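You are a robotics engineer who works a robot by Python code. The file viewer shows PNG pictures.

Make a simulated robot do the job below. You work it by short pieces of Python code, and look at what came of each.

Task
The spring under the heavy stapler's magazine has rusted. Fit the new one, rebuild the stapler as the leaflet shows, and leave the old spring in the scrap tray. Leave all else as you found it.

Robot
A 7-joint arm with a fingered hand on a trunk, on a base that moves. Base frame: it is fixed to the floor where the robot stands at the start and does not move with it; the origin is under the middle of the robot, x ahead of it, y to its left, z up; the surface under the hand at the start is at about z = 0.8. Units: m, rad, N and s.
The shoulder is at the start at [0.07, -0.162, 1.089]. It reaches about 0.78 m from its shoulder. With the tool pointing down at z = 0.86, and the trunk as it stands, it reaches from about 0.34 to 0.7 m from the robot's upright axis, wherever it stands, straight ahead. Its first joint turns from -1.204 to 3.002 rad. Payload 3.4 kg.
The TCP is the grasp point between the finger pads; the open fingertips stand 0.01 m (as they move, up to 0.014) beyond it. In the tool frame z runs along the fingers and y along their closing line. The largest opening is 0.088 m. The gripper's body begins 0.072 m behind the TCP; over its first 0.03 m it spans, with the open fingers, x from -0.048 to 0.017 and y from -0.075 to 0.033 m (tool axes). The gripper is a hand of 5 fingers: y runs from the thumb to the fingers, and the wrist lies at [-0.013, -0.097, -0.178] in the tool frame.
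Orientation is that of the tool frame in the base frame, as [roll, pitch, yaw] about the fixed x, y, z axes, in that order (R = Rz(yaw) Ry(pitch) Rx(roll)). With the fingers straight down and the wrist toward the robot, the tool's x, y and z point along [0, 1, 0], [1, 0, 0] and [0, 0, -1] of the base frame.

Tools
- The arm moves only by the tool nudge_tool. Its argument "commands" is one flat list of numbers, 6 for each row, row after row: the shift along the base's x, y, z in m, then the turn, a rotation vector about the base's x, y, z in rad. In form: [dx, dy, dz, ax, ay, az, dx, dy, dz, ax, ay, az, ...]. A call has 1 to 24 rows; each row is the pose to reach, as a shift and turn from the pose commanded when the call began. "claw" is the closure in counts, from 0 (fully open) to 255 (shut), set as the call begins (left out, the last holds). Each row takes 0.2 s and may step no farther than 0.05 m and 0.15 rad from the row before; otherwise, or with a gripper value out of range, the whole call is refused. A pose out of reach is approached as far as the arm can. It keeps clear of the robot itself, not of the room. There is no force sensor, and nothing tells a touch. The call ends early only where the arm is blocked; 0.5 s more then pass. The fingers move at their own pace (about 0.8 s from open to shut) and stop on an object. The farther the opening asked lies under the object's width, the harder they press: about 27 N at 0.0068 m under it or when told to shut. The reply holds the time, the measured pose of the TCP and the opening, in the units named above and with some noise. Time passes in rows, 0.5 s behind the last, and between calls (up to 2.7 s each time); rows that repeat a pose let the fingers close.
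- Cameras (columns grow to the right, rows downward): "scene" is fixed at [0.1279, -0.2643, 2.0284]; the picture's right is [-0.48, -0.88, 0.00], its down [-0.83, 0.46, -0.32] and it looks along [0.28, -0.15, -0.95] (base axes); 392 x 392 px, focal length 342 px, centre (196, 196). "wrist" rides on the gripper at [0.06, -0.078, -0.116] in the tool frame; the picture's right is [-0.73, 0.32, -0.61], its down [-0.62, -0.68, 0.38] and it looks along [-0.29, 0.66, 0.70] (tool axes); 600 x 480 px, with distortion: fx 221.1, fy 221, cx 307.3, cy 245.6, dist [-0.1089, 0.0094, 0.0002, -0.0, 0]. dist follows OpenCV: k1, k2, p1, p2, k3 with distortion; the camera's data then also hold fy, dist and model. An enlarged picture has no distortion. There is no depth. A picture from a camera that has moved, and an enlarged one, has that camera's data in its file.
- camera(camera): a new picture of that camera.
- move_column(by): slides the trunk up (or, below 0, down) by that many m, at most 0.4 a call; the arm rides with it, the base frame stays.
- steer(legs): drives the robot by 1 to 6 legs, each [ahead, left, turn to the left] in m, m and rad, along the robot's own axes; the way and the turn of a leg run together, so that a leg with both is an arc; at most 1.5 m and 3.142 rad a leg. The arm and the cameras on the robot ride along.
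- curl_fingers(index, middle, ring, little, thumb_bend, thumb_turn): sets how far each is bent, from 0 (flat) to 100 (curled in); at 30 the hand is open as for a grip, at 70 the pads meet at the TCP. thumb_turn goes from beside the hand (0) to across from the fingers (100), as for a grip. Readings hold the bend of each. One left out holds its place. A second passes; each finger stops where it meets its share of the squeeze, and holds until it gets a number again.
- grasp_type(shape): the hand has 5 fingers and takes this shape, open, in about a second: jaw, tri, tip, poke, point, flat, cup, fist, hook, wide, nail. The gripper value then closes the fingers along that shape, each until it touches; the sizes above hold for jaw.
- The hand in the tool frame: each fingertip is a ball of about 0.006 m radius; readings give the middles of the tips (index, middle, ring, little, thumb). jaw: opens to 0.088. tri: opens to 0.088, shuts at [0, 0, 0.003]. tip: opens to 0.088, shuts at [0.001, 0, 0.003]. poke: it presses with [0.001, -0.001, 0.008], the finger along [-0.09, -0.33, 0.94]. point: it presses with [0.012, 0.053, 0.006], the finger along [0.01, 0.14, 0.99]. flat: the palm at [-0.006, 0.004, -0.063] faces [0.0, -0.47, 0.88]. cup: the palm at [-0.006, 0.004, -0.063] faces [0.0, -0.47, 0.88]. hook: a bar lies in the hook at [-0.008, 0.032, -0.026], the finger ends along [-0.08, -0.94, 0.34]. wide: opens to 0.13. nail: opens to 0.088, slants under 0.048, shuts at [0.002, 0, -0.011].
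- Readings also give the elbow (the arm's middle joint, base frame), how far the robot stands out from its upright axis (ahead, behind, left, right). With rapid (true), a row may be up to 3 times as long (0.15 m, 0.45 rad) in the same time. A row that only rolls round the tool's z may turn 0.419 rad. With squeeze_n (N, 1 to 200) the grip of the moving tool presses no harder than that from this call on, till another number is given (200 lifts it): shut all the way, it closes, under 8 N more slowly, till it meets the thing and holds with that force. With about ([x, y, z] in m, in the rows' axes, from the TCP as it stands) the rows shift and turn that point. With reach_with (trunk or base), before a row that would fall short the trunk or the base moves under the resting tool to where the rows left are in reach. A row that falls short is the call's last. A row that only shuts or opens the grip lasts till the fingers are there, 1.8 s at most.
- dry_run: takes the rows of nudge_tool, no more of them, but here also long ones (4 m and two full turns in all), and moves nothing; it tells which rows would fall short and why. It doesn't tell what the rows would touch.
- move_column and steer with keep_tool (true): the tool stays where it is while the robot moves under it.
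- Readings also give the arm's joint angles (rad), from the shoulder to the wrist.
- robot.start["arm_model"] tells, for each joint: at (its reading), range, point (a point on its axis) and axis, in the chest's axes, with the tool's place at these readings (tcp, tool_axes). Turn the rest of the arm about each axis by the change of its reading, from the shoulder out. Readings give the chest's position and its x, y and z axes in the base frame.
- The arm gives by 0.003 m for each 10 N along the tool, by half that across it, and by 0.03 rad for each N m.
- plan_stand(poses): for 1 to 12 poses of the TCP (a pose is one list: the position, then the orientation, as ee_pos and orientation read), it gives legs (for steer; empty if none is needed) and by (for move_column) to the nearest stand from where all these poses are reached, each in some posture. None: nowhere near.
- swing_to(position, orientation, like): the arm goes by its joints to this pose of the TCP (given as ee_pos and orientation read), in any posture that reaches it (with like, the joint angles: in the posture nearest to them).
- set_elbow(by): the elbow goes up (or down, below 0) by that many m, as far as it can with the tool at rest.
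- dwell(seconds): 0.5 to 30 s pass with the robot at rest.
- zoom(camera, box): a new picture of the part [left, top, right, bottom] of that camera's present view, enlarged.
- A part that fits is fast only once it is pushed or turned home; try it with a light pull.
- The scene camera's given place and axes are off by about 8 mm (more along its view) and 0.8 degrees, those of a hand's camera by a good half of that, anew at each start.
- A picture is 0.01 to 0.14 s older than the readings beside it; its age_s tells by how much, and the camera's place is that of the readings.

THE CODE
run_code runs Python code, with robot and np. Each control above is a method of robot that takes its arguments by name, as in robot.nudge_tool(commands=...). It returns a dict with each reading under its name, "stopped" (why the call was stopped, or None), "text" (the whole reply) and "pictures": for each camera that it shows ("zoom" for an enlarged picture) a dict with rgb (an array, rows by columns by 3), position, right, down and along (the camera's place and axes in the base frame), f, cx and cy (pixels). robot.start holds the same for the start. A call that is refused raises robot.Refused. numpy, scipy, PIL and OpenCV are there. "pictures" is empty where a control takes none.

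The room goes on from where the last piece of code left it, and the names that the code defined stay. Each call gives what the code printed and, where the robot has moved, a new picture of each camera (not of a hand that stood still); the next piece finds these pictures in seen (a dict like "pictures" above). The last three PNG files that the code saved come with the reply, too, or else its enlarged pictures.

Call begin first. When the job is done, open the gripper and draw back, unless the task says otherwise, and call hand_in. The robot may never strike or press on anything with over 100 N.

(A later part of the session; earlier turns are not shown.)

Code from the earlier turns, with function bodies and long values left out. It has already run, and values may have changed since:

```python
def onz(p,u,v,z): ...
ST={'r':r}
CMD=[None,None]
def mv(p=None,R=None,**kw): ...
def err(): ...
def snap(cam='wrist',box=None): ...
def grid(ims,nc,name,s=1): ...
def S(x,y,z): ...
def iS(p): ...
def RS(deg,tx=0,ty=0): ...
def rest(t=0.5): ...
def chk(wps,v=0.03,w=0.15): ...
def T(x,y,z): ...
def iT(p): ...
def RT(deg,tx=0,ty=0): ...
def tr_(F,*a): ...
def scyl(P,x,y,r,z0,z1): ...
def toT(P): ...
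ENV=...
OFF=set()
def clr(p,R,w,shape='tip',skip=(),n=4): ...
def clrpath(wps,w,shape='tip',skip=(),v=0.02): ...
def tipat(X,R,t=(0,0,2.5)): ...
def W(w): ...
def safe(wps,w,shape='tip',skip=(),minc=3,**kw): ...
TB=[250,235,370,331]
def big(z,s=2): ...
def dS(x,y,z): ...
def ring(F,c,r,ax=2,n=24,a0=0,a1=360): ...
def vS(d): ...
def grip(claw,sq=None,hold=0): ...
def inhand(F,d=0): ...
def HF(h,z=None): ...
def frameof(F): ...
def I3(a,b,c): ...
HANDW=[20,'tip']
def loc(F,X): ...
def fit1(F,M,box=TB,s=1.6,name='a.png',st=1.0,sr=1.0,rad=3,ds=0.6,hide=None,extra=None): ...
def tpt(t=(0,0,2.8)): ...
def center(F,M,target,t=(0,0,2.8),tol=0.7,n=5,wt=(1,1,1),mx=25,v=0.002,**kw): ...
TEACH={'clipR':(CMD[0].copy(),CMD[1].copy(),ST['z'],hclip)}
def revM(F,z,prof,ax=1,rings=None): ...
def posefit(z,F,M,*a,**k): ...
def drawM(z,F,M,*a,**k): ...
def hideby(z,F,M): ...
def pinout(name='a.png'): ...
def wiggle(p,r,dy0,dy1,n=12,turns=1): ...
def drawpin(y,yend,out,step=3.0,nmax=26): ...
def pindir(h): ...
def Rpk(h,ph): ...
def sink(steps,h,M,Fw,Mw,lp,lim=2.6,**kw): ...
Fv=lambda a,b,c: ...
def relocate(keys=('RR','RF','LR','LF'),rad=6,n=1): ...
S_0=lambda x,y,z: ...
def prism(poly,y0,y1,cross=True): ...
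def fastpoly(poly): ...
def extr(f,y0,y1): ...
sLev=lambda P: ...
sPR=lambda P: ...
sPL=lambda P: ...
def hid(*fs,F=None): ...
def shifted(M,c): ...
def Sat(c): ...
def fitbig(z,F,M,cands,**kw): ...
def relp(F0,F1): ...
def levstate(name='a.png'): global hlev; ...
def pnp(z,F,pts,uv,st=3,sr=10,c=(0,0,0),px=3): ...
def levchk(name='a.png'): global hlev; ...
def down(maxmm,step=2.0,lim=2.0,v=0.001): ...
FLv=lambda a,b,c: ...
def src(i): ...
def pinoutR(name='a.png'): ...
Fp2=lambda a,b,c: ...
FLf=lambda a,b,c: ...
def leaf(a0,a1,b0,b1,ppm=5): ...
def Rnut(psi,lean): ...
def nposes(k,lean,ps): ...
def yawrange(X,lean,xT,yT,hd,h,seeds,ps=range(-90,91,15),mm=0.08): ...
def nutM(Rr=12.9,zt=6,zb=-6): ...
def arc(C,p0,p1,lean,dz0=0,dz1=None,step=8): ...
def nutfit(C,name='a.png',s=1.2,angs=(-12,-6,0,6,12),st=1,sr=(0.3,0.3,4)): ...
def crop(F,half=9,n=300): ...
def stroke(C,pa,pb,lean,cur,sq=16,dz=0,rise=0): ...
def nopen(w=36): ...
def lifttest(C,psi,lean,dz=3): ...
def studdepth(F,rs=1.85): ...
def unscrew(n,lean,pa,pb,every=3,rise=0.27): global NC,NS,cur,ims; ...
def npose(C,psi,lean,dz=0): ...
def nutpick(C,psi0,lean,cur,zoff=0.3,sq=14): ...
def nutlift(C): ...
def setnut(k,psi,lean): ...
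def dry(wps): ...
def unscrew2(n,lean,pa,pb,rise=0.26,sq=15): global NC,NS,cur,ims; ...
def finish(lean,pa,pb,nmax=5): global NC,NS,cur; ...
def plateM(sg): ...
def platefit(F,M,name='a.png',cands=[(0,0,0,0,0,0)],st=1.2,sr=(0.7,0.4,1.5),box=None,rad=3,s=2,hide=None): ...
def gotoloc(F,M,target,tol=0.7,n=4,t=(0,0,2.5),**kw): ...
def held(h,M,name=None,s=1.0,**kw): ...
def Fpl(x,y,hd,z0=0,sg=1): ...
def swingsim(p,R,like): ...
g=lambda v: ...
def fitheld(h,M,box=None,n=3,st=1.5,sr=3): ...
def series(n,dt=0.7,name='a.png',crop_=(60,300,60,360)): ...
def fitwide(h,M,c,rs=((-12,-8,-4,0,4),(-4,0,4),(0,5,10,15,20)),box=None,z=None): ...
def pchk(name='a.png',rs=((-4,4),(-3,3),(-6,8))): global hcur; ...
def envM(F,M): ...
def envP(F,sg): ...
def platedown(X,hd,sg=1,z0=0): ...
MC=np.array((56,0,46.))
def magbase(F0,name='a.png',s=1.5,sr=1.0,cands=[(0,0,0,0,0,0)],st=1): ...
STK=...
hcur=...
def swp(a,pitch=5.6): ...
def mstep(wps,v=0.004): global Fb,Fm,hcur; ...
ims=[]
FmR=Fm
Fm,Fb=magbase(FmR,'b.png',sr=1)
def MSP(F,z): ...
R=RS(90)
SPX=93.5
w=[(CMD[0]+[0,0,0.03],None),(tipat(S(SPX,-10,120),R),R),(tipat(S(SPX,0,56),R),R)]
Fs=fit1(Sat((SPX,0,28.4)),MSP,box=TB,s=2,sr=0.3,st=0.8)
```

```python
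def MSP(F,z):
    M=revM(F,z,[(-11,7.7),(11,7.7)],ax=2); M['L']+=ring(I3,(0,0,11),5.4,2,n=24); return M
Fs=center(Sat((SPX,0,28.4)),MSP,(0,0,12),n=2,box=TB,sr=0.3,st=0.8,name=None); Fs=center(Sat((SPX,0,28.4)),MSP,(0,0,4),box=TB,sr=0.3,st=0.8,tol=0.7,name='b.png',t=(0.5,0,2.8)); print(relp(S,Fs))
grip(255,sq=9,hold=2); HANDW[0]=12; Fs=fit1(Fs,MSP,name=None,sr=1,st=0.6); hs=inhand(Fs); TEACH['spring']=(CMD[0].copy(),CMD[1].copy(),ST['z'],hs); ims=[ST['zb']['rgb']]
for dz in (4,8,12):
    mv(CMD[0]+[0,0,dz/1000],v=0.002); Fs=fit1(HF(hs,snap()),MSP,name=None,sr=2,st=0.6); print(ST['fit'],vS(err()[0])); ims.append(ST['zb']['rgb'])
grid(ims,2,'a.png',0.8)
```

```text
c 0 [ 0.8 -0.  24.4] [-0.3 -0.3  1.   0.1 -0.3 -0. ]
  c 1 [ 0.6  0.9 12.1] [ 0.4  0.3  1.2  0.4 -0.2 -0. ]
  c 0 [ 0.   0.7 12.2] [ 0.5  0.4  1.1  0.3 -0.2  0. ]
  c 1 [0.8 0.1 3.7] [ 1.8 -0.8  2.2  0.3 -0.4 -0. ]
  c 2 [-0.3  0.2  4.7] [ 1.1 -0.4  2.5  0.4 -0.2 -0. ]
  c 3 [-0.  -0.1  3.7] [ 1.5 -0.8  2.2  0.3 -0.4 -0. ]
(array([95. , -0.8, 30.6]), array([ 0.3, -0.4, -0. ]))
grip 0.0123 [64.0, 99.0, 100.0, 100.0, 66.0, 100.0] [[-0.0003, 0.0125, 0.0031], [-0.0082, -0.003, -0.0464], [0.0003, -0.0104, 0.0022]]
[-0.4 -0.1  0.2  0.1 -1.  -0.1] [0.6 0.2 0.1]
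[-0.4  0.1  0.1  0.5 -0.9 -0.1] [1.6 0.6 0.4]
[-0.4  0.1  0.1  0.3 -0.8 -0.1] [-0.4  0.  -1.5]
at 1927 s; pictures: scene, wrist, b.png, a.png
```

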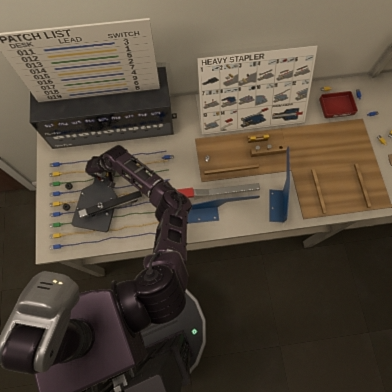

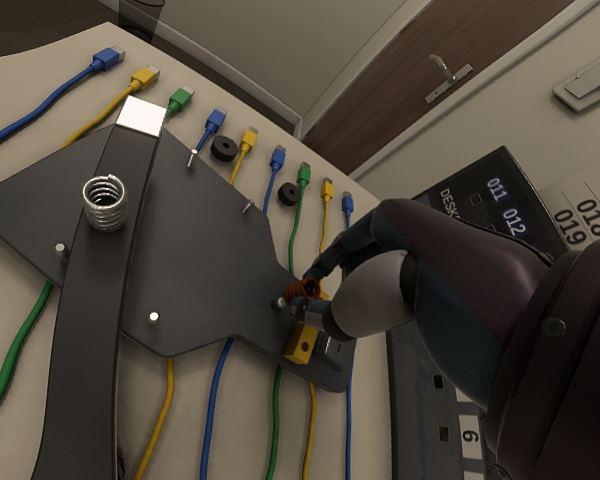

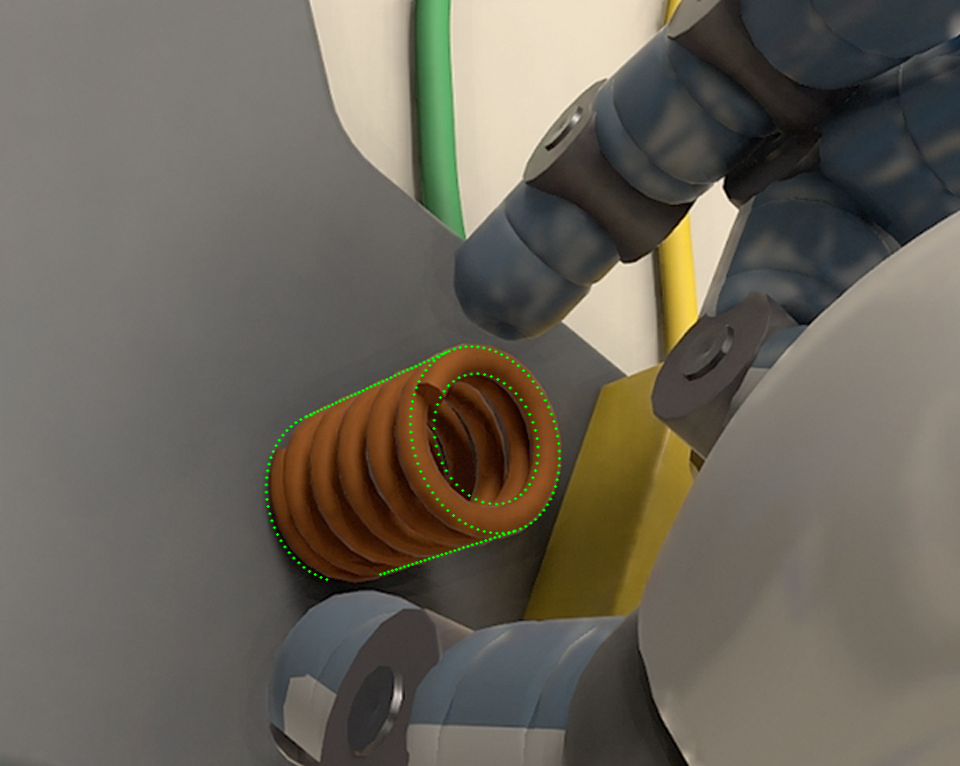

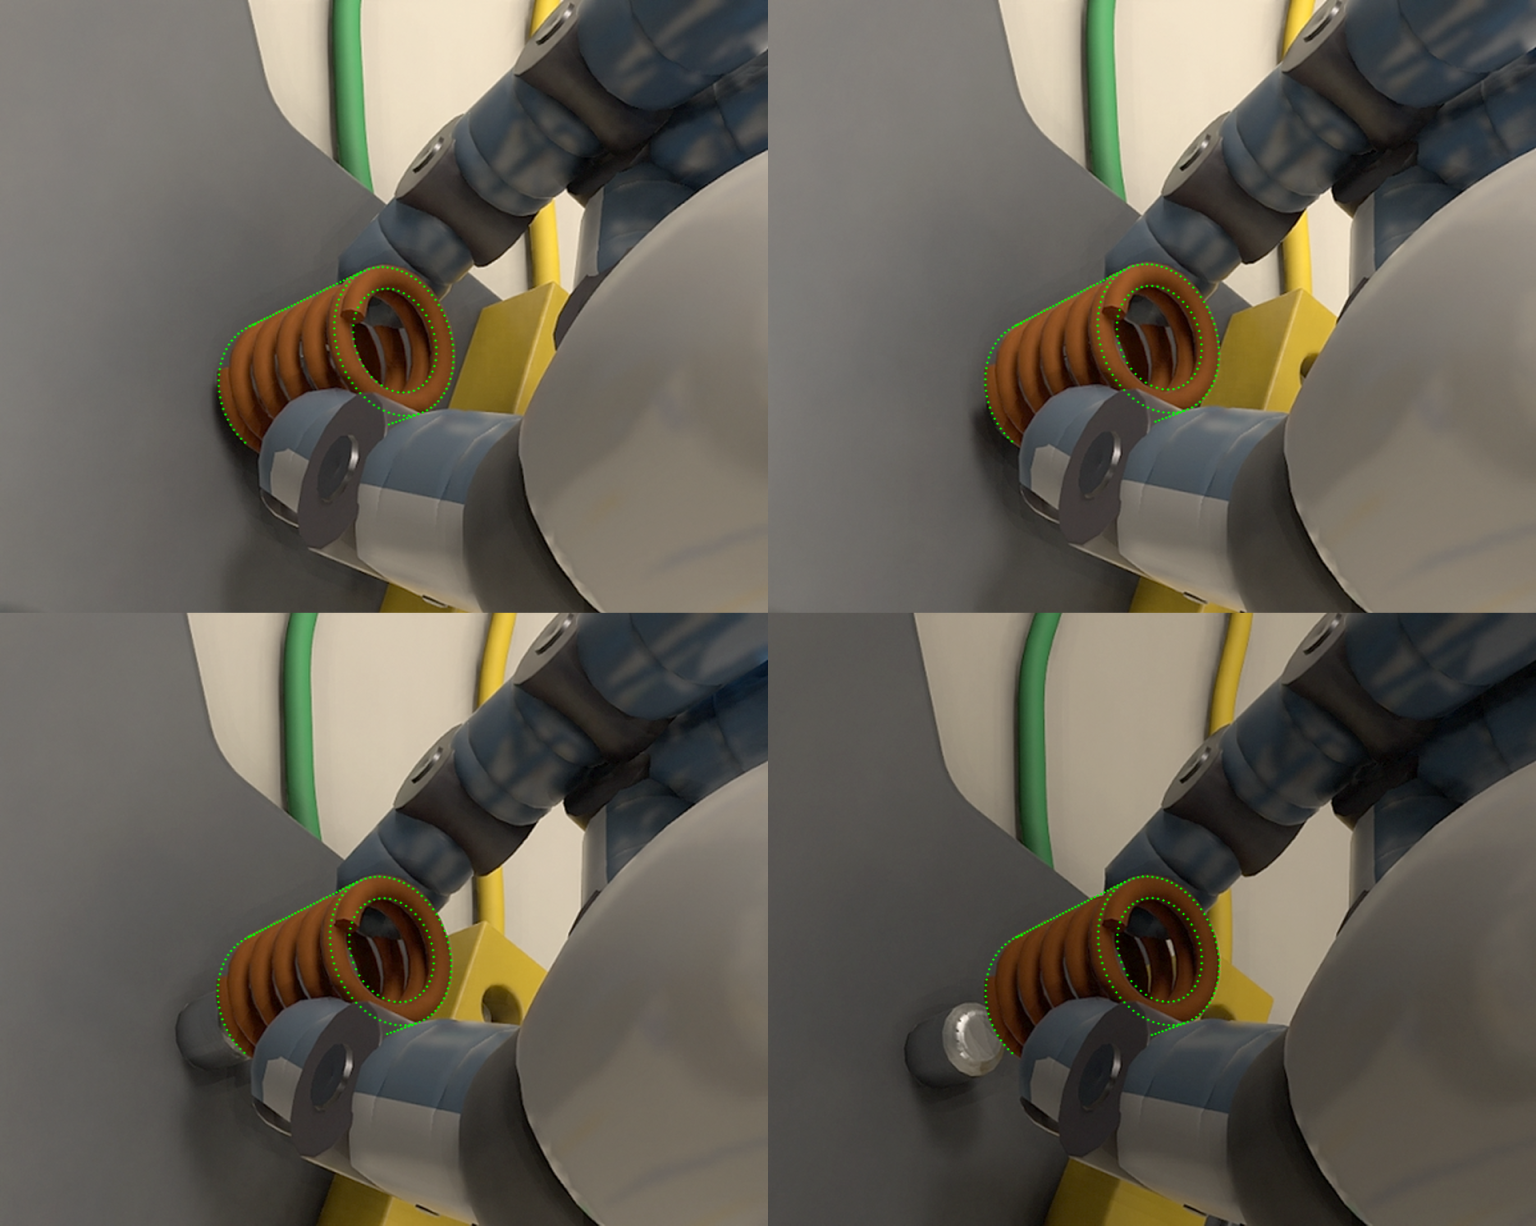

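```python
mv(CMD[0]+[0,0,0.012],v=0.004); rest()
def MST(F,z): return revM(F,z,[(-10,4.5),(0,4.5),(1.5,3.0)],ax=2,rings=[1,2])
z=snap('wrist',TB); ST['z']=z; TEACH['stud']=z; Fst,x=posefit(z,Sat((SPX,0,26.5)),MST,(1,1,1),0.1,rad=3,hide=hideby(z,HF(hs,z),MSP)); print(relp(S,Fst)); zb=big(z,1.6); drawM(zb,Fst,MST); grid([zb['rgb']],1,'b.png')
OLD=(745,-240); R=RT(30); w=[(CMD[0]+[0,0,0.07],None),(tipat(T(*OLD,120),R),R),(tipat(T(*OLD,30),R),R)]; print(chk(w),clrpath(w,14),dry(w)[:60]); safe(w,14,v=0.025); rest()
Fs=fit1(HF(hs,snap()),MSP,name=None,sr=2,st=0.6); print(ST['fit'],relp(T,Fs)); mv(CMD[0]+[0,0,(16-iT(Fs(0,0,0))[2]+1)/1000],v=0.004); down(7.5,step=1.5,lim=1.3)
mv(claw=W(28),hold=1); HANDW[0]=28; mv(CMD[0]+[0,0,0.02],v=0.004); Fs=fit1(Sat(iS(T(*OLD,13))),MSP,sr=0.5,st=1.5); print(relp(T,Fs)); OLD=tuple(iT(Fs(0,0,0))[:2])
```

```text
(array([95.7, -0. , 26.2]), array([-0.,  0.,  0.]))
(0.406, 0.966, array([ 0.58,  1.01, -0.98,  1.17,  1.47, -0.49, -0.35])) (24.5, 'index', 'table') every row is in reach
fingertips at the last pose, as now be
[-0.3  0.8  0.2 -0.2 -0.9  0. ] (array([ 747. , -238.9,   25.1]), array([ -1.3,  -1.1, -59.8]))
   down 1.5 lag -1.0 (start -0.8 ) z 22.0
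   down 3.0 lag -0.4 (start -0.8 ) z 21.0
   down 4.5 lag -0.6 (start -0.8 ) z 19.4
   down 6.0 lag -0.2 (start -0.8 ) z 18.3
   down 7.5 lag 0.4 (start -0.8 ) z 17.3
(array([ 748. , -238.6,   12.6]), array([ -0.2,  -0.1, -18. ]))
at 1941 s; pictures: scene, wrist, b.png, a.png
```

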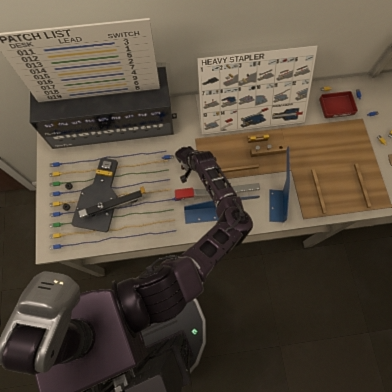

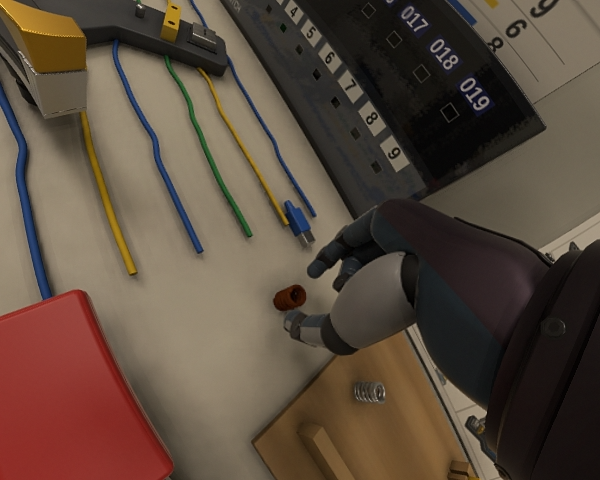

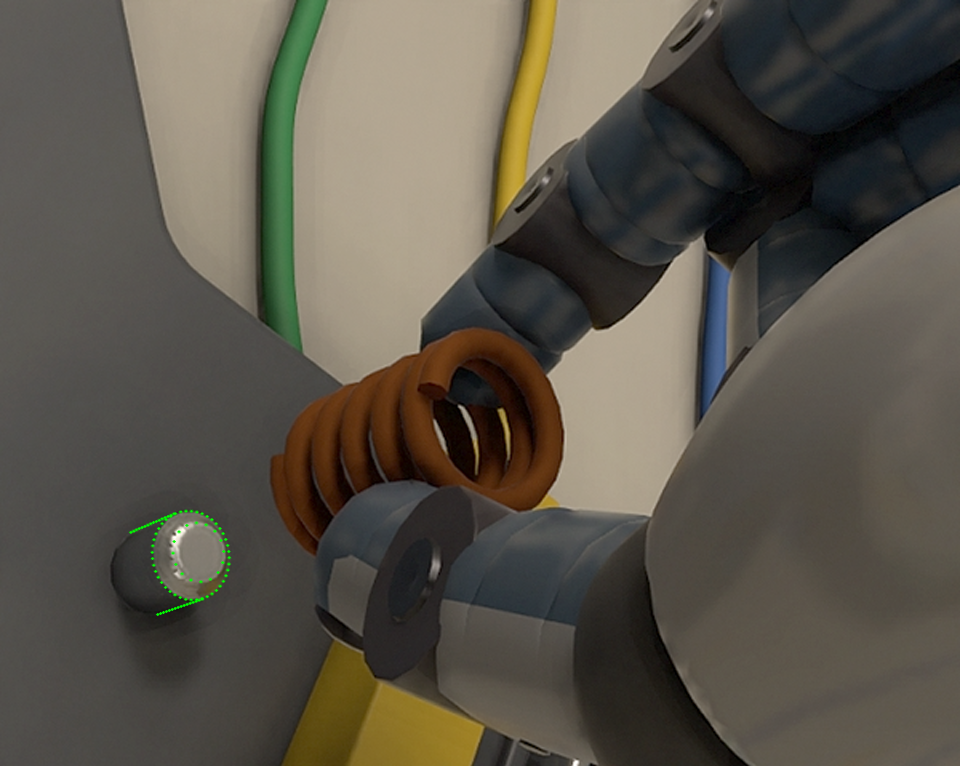

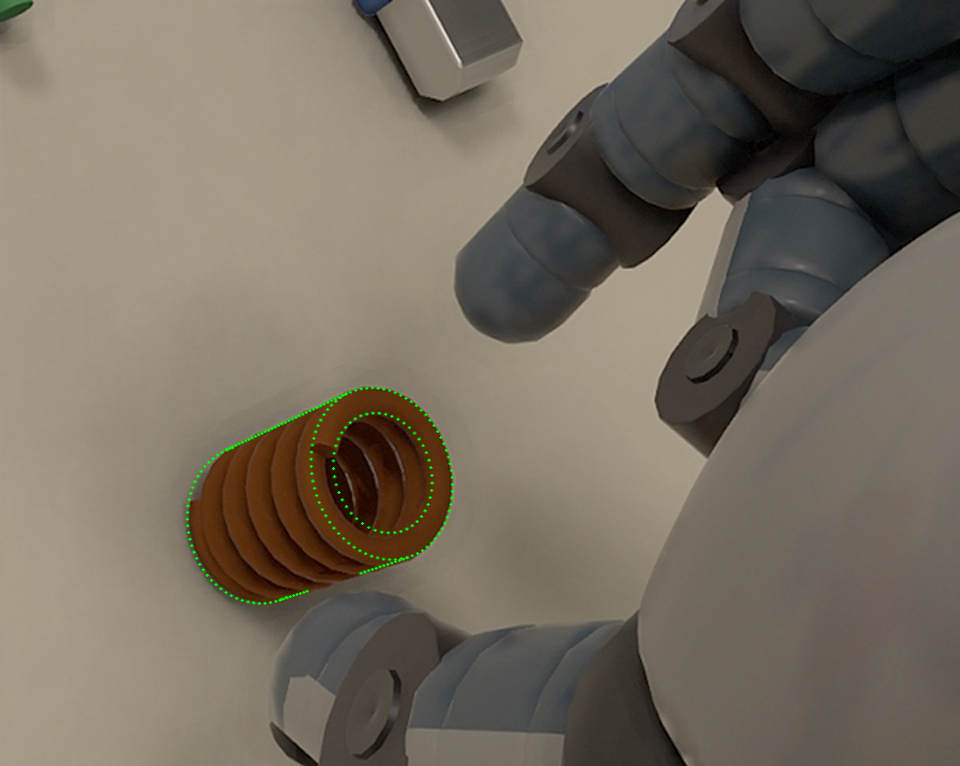

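```python
ENV['old']=(lambda x,y:lambda P:scyl(toT(P),x,y,8,0,25))(*OLD)
R=RT(25); w=[(CMD[0]+[0,0,0.03],None),(tipat(T(769,-333,70),R),R),(tipat(T(769,-333,48),R),R)]; print(chk(w+[(tipat(T(769,-333,22),R),R)]),clrpath(w,28),dry(w+[(tipat(T(769,-333,22),R),R)])[:60]); safe(w,28,v=0.02); rest()
Fn0=Sat(iS(T(769,-333,18.5))); Fs=fit1(Fn0,MSP,sr=0.3,st=(3,3,0.6),rad=6,s=2); print(relp(T,Fs),loc(Fs,tpt()))
```

```text
(0.606, 0.958, array([ 0.55,  0.83, -0.46,  0.64,  1.56, -0.74, -0.95])) (19.5, 'index', 'old') every row is in reach
fingertips at the last pose, as now be
(array([ 766.4, -336.1,   18.4]), array([ -0.2,  -0.4, -18. ])) [ 2.9702  1.6381 29.1432]
at 1944 s; pictures: scene, wrist, a.png
```

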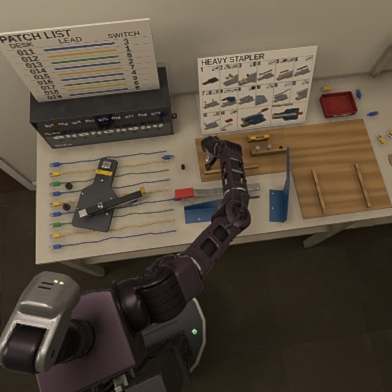

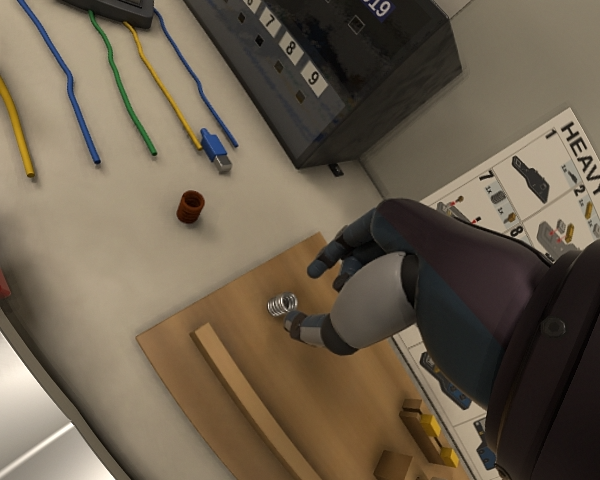

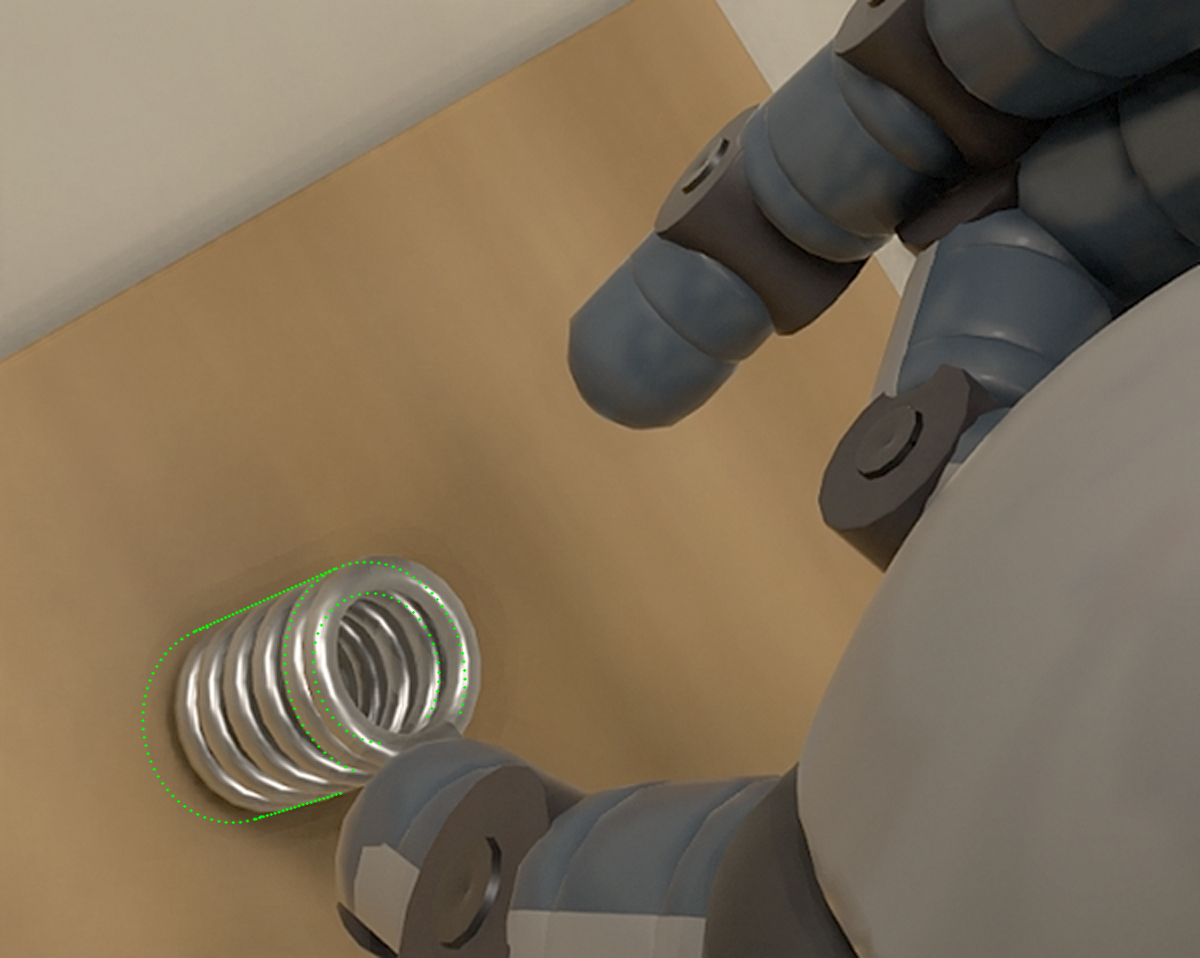

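```python
import inspect
import linecache
n=max(i for i in range(1,400) if linecache.getlines('code%d'%i))
Fn0=Sat(iS(T(767.5,-337,18.5)))
z=snap('wrist',TB); ST['z']=z
Fs=fitbig(z,Fn0,MSP,[(a,b,0,0,0,0) for a in (-2,0,2) for b in (-2,0,2)],st=(2,2,0.6),sr=0.3,rad=3)
zb=big(z,2); drawM(zb,Fs,MSP); grid([zb['rgb']],1,'a.png'); print(relp(T,Fs),loc(Fs,tpt()))
```

```text
(array([ 766.3, -336.1,   18.5]), array([ -0.2,  -0.4, -18. ])) [ 3.0245  1.6448 29.0295]
at 1944 s; pictures: a.png
```

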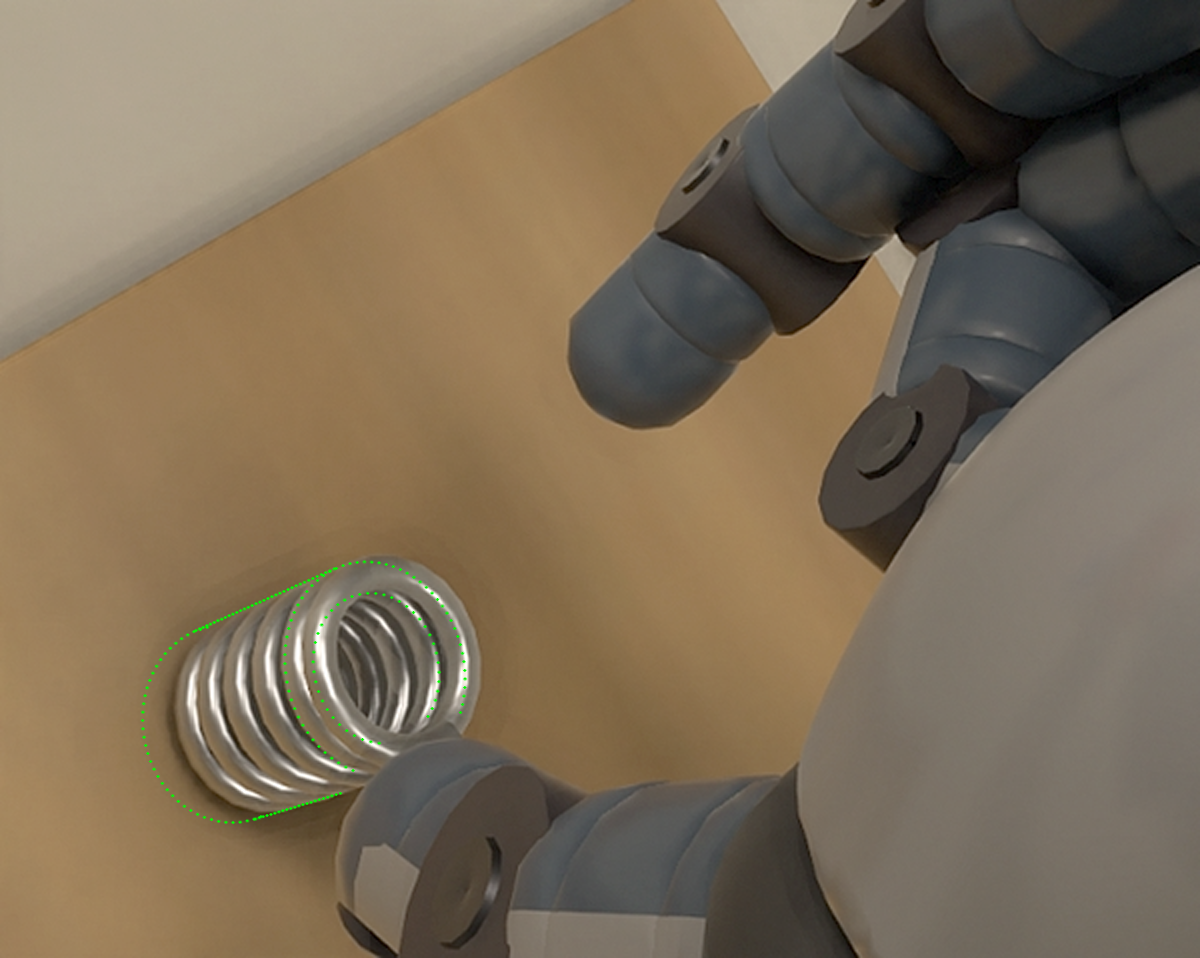

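```python
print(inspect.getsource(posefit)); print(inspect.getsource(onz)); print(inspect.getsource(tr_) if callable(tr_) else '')
z1=z; p0=CMD[0].copy(); R0=CMD[1].copy()
Fs=fitbig(z1,Sat(iS(T(768,-335,22))),MSP,[(a,b,c,0,0,0) for a in (-2,0,2) for b in (-2,0,2) for c in (-2,1)],st=(2,2,2),sr=0.3,rad=3)
zb=big(z1,1.3); drawM(zb,Fs,MSP); print(relp(T,Fs),loc(Fs,tpt()))
R=RT(-15); w=[(p0+[0,0,0.01],None),(tipat(T(769,-333,56),R),R)]; print(chk(w),clrpath(w,28)); safe(w,28); rest()
z2=snap('wrist',TB); zb2=big(z2,1.3); drawM(zb2,Fs,MSP); grid([zb['rgb'],zb2['rgb']],2,'a.png')
```

```text
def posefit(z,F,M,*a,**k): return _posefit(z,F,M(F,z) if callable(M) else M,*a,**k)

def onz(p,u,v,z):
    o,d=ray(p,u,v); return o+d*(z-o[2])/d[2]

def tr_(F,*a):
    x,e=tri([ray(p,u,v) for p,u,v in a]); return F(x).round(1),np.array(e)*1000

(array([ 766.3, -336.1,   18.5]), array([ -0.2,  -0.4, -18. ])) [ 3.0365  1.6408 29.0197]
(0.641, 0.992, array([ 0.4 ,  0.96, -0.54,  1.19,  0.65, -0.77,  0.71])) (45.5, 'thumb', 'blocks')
at 1946 s; pictures: scene, wrist, a.png
```

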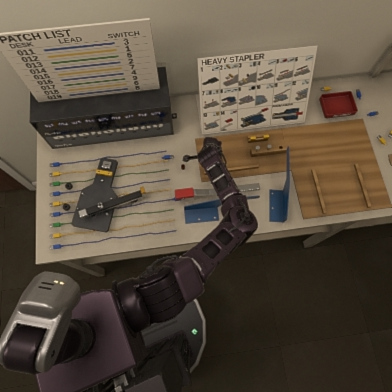

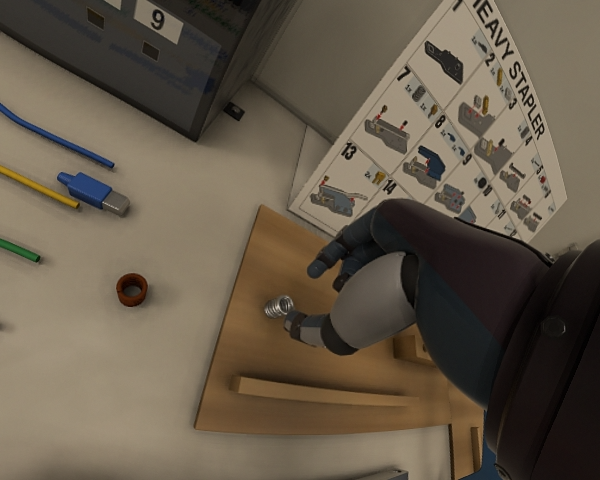

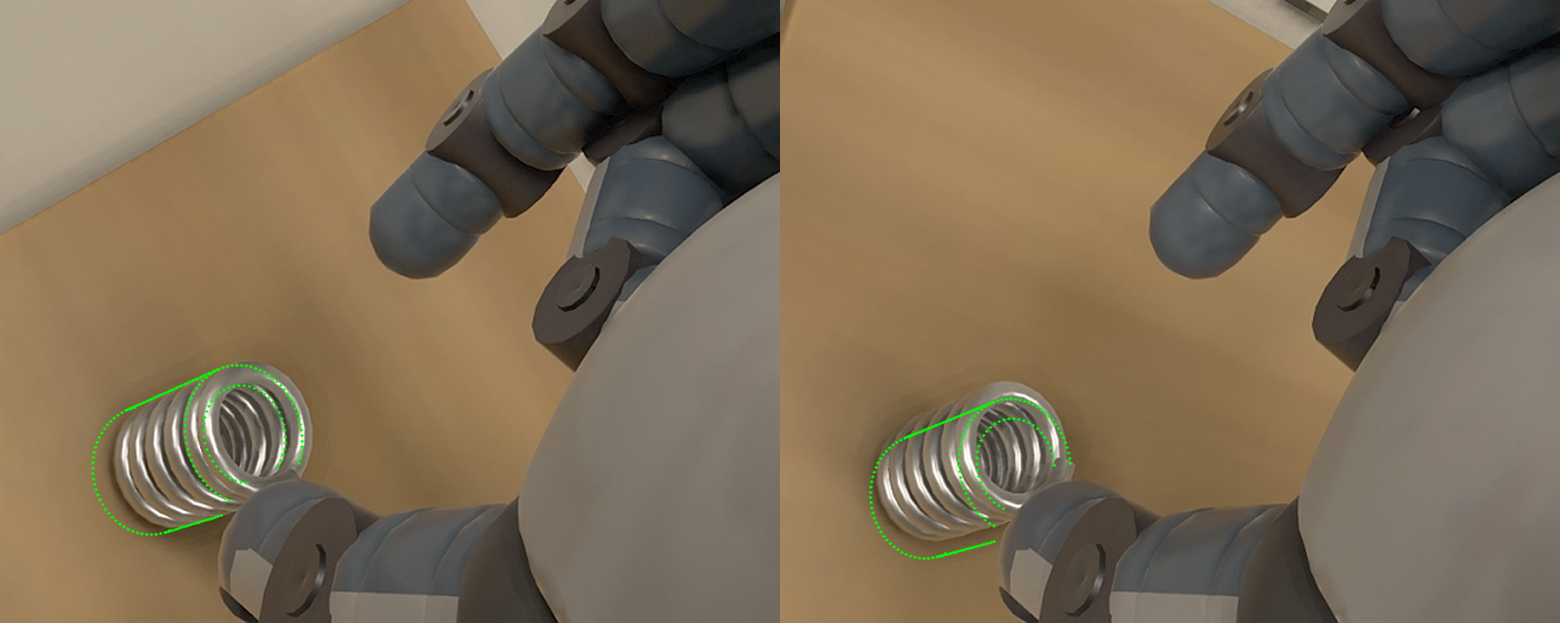

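```python
print(tr_(iT,(zb,254,423),(zb2,1013-780,444)))
for zt in (28,30,32): print(zt,iT(onz(zb,254,423,T(0,0,zt)[2])).round(1),iT(onz(zb2,233,444,T(0,0,zt)[2])).round(1))
```

```text
(array([ 769. , -336.1,   27.8]), array([0., 0.]))
28 [ 769.  -336.1   28. ] [ 769. -336.   28.]
30 [ 767.6 -335.7   30. ] [ 768.2 -334.9   30. ]
32 [ 766.3 -335.3   32. ] [ 767.5 -333.7   32. ]
at 1946 s; pictures: none, as the robot has not moved
```

```python
Fn0=Sat(iS(T(769,-336.1,17.2)))
R=RT(25); w=[(tipat(T(769,-336.1,50),R,(0.5,0,2.8)),R),(tipat(T(769,-336.1,32),R,(0.5,0,2.8)),R)]; safe(w,28,v=0.01); rest()
Fs=fit1(Fn0,MSP,sr=0.3,st=0.7,rad=1.5,s=1.6); print(relp(T,Fs),loc(Fs,tpt()),ST['fit'])
```

```text
(array([ 768.8, -335.7,   16.1]), array([ -0.1,  -0.2, -18. ])) [ 2.2009 -0.1121 15.6931] [-0.3  0.4 -1.1 -0.  -0.2 -0. ]
at 1949 s; pictures: scene, wrist, a.png
```

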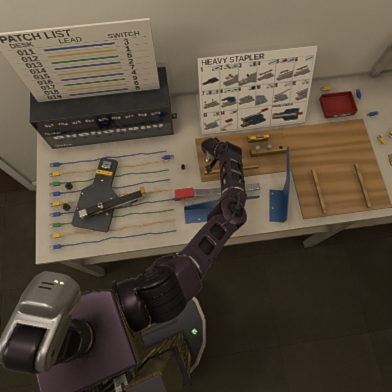

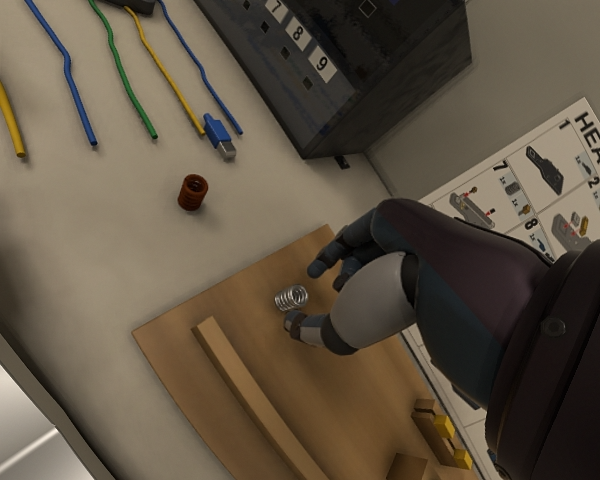

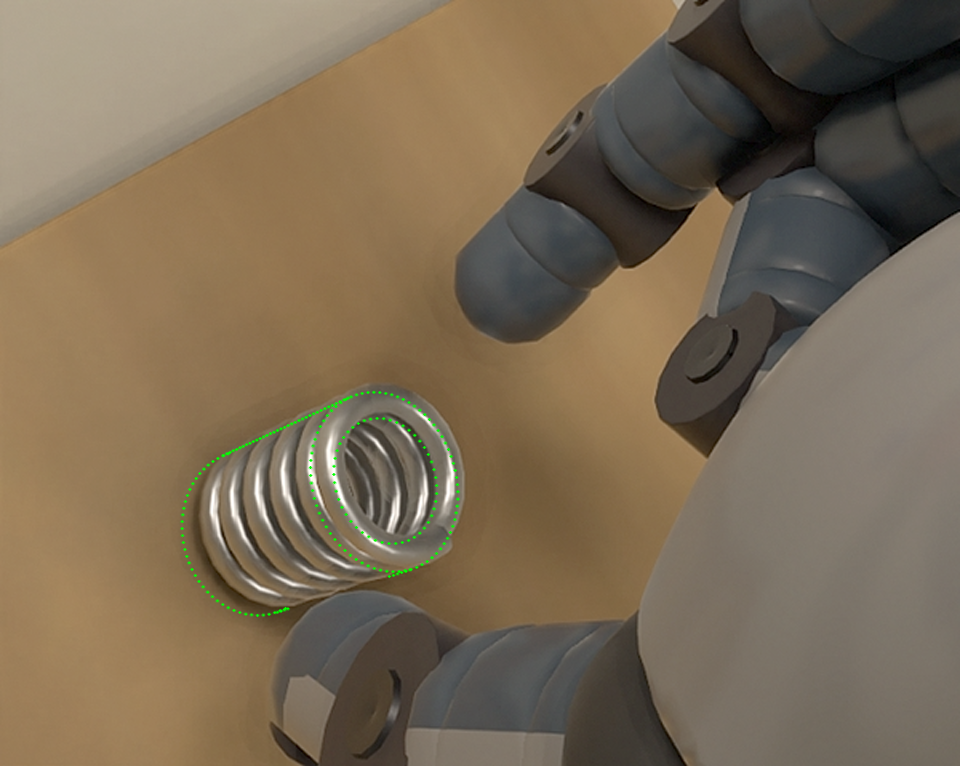

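```python
mv(CMD[0]+[0,0,-0.010],v=0.002); rest()
Fs=fit1(Fn0,MSP,sr=0.3,st=0.7,rad=1.0,s=1.3,name=None); print(relp(T,Fs),loc(Fs,tpt((0.5,0,2.8))),ST['fit'])
zt=TEACH['spring'][2]; zb=big(zt,1.3); drawM(zb,HF(TEACH['spring'][3],zt),MSP); print(TEACH['spring'][3])
grid([ST['zb']['rgb'],zb['rgb']],2,'a.png')
```

```text
(array([ 768.9, -336.6,   16.4]), array([ -0.1,  -0. , -18. ])) [ 1.6166 -0.0966  5.0918] [ 0.  -0.5 -0.8 -0.1 -0.  -0. ]
(array([0.0006, 0.001 , 0.0057]), array([[-0.001, -0.   , -0.   ],
       [-0.   ,  0.001,  0.   ],
       [ 0.   ,  0.   , -0.001]]))
at 1950 s; pictures: scene, wrist, a.png
```

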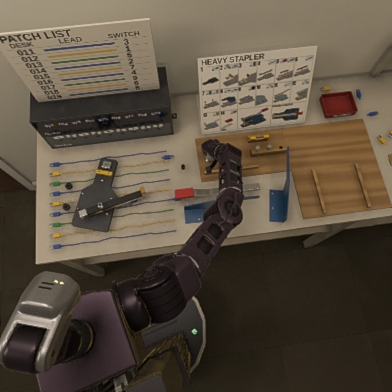

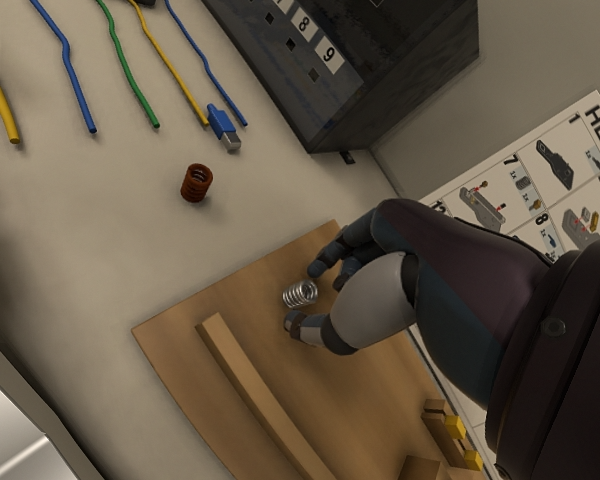

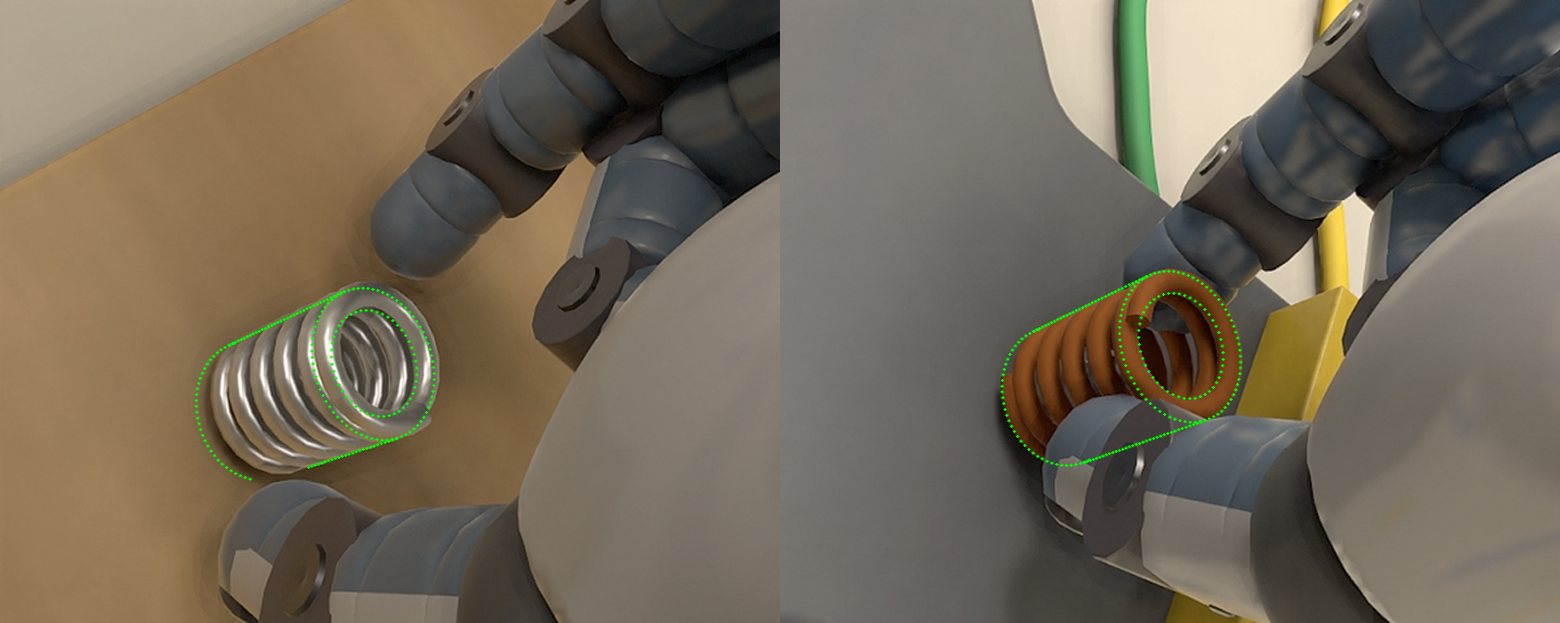

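```python
Fs=center(Fn0,MSP,(0.3,0,3.8),box=TB,sr=0.3,st=0.7,rad=1.0,tol=0.7,name=None,t=(0.5,0,2.8),n=4)
grip(255,sq=9,hold=2); HANDW[0]=12; Fs=fit1(Fs,MSP,name=None,sr=1,st=0.6,rad=1.5); hs=inhand(Fs); ims=[ST['zb']['rgb']]; print(hs[0]*1000)
mv(CMD[0]+[0,0,0.03],v=0.004); rest(); Fs=fit1(HF(hs,snap()),MSP,name=None,sr=2,st=0.6,rad=1.5); print(ST['fit'],relp(T,Fs)); ims.append(ST['zb']['rgb']); hs=inhand(Fs)
grid(ims,2,'a.png',0.8)
```

```text
c 0 [ 1.6 -0.1  5.2] [ 0.1 -0.6 -0.9 -0.1 -0.  -0. ]
  c 1 [-1.2 -0.3  3.5] [ 0.2 -1.  -0.5 -0.  -0.   0. ]
  c 2 [2.4 0.4 3.4] [-0.2  0.1 -0.8 -0.1  0.   0. ]
  c 3 [-1.4  0.1  5. ] [ 0.9  0.  -0.8 -0.1 -0.3  0. ]
grip 0.0097 [66.0, 98.0, 99.0, 100.0, 64.0, 100.0] [[0.0009, 0.0103, 0.004], [-0.0077, -0.0039, -0.0462], [-0.0002, -0.0118, 0.0025]]
[-0.3802  0.8274  9.1391]
[-0.1 -0.1 -0.3 -0.4  0.7 -0. ] (array([ 770.4, -337.1,   44.9]), array([ -1.3,  -0.5, -18. ]))
at 1956 s; pictures: scene, wrist, a.png
```

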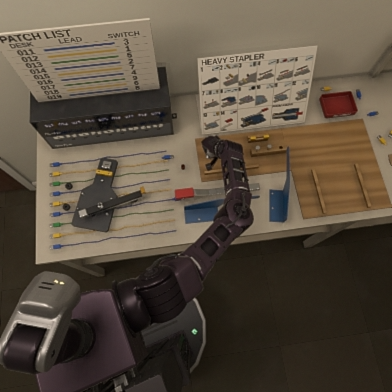

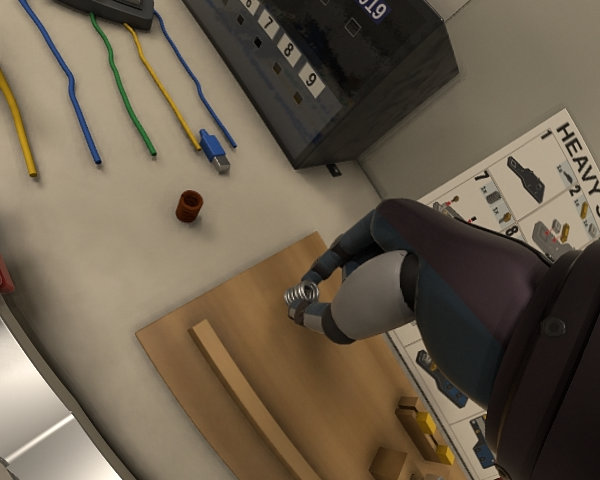

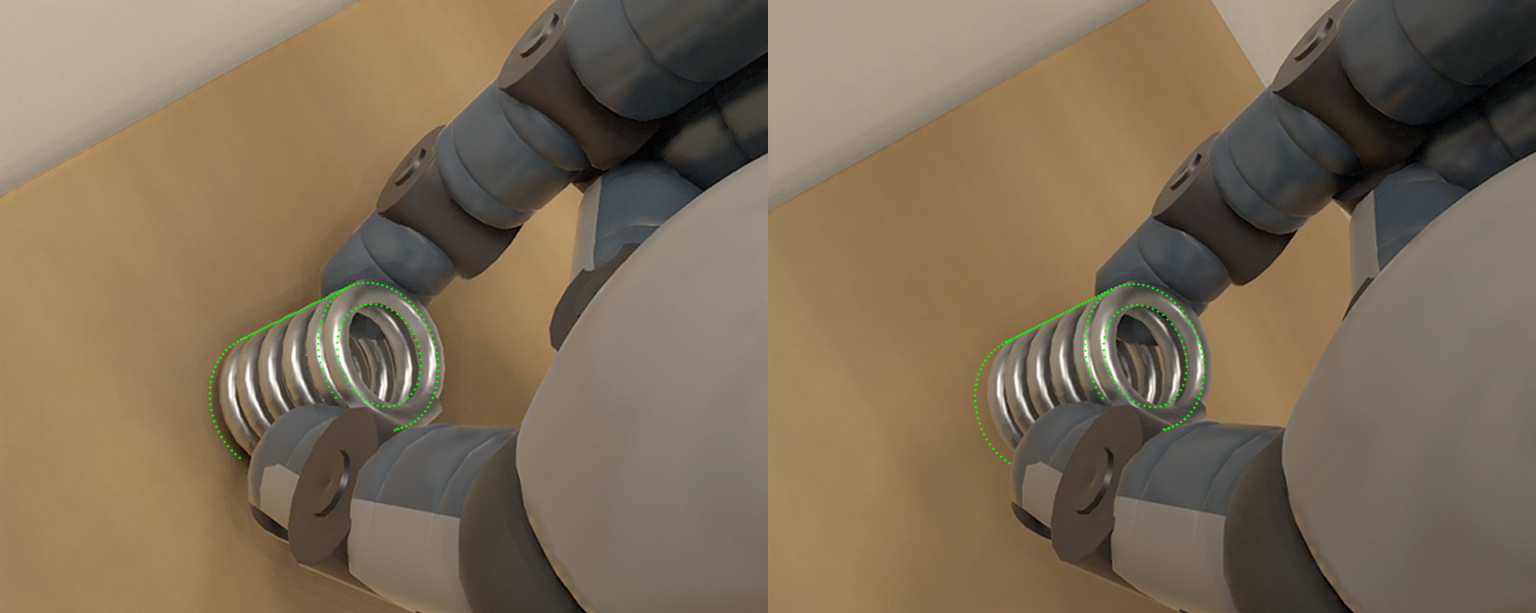

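```python
pS,RSg,zS,hsS=TEACH['spring']; R=RS(90)
w=[(tipat(T(769,-333,130),CMD[1]),None),(tipat(S(94,0,130),R),R),(pS+[0,0,0.032],R)]
print(chk(w),clrpath(w,12),dry(w)[:80]); safe(w,12,v=0.025); rest()
z=snap('wrist',TB); ST['z']=z; Fh,xh=posefit(z,HF(hs,z),MSP,0.6,2,rad=1); hd=hideby(z,Fh,MSP)
Fst,x=posefit(z,Sat((94.5,0,26.2)),MST,(1.2,1.2,0.5),0.1,rad=3,hide=hd); print(relp(S,Fst),relp(S,Fh),xh.round(1))
zb=big(z,1.3); drawM(zb,Fst,MST,(255,0,0),hd); drawM(zb,Fh,MSP); zt=big(TEACH['stud'],1.3); grid([zb['rgb'],zt['rgb']],2,'a.png')
```

```text
(0.489, 1.003, array([ 0.9 ,  0.5 , -1.17,  1.15,  1.37, -0.8 , -0.58])) (40.2, 'index', 'guide') every row is in reach
fingertips at the last pose, as now bent (base frame): [[0
(array([94.7,  0.3, 26. ]), array([-0.,  0., -0.])) (array([94.1,  0.4, 59.7]), array([ 0.8, -3.4, 47. ])) [ 0.9  0.2  0.7  0.7 -2.6  0.1]
at 1962 s; pictures: scene, wrist, a.png
```

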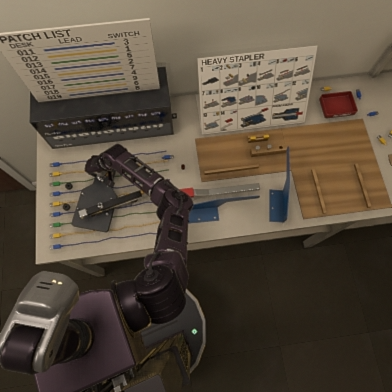

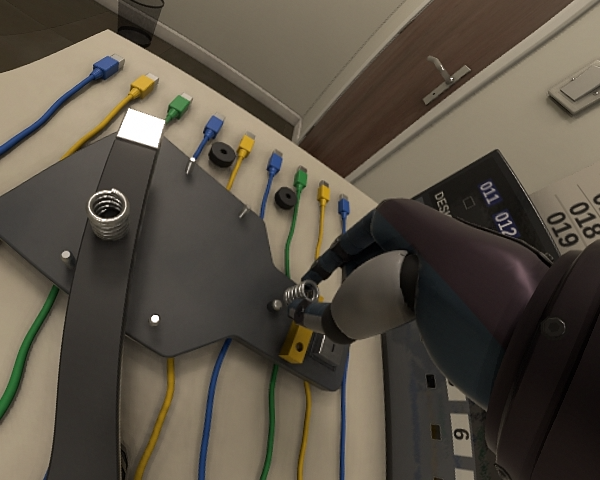

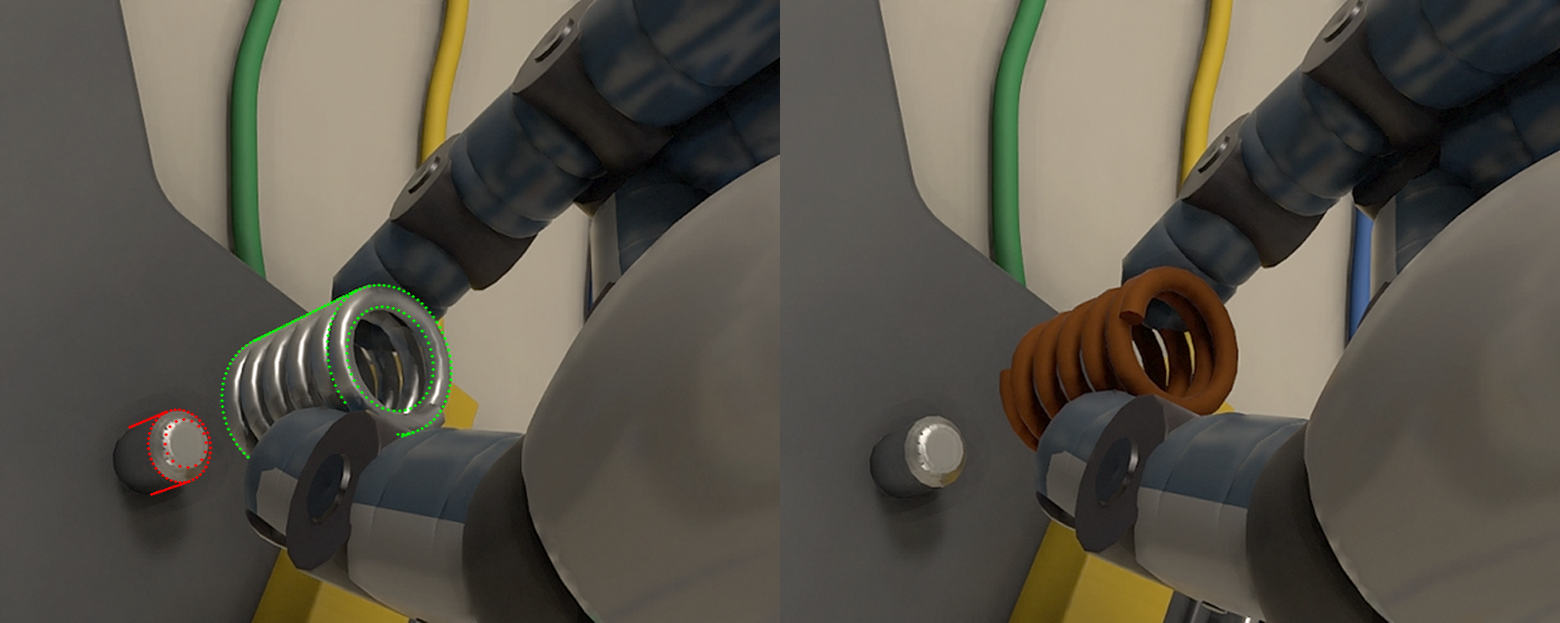

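```python
hs=inhand(Fh); STUD=Fst
mv(CMD[0]+[0,0,-0.016],v=0.003); rest()
for i in range(3):
    z=snap('wrist',TB); ST['z']=z; Fh,xh=posefit(z,HF(hs,z),MSP,0.5,1,rad=0.8); hd=hideby(z,Fh,MSP)
    Fst,x=posefit(z,STUD,MST,(0.8,0.8,0.3),0.1,rad=1.5,hide=hd); d=vS(Fst(0,0,0)-Fh(0,0,-11)); print(relp(S,Fst)[0],relp(S,Fh),d)
    if np.hypot(*d[:2])<0.7: break
    mv(CMD[0]+dS(d[0]*0.6,d[1]*0.6,0),v=0.001)
zb=big(z,1.3); drawM(zb,Fst,MST,(255,0,0),hd); drawM(zb,Fh,MSP); grid([zb['rgb']],1,'a.png')
```

```text
[94.4  1.3 26. ] (array([94.2,  1.3, 45.8]), array([-0.1, -3.5, 47. ])) [-0.4 -0.3 -8.8]
at 1964 s; pictures: scene, wrist, a.png
```

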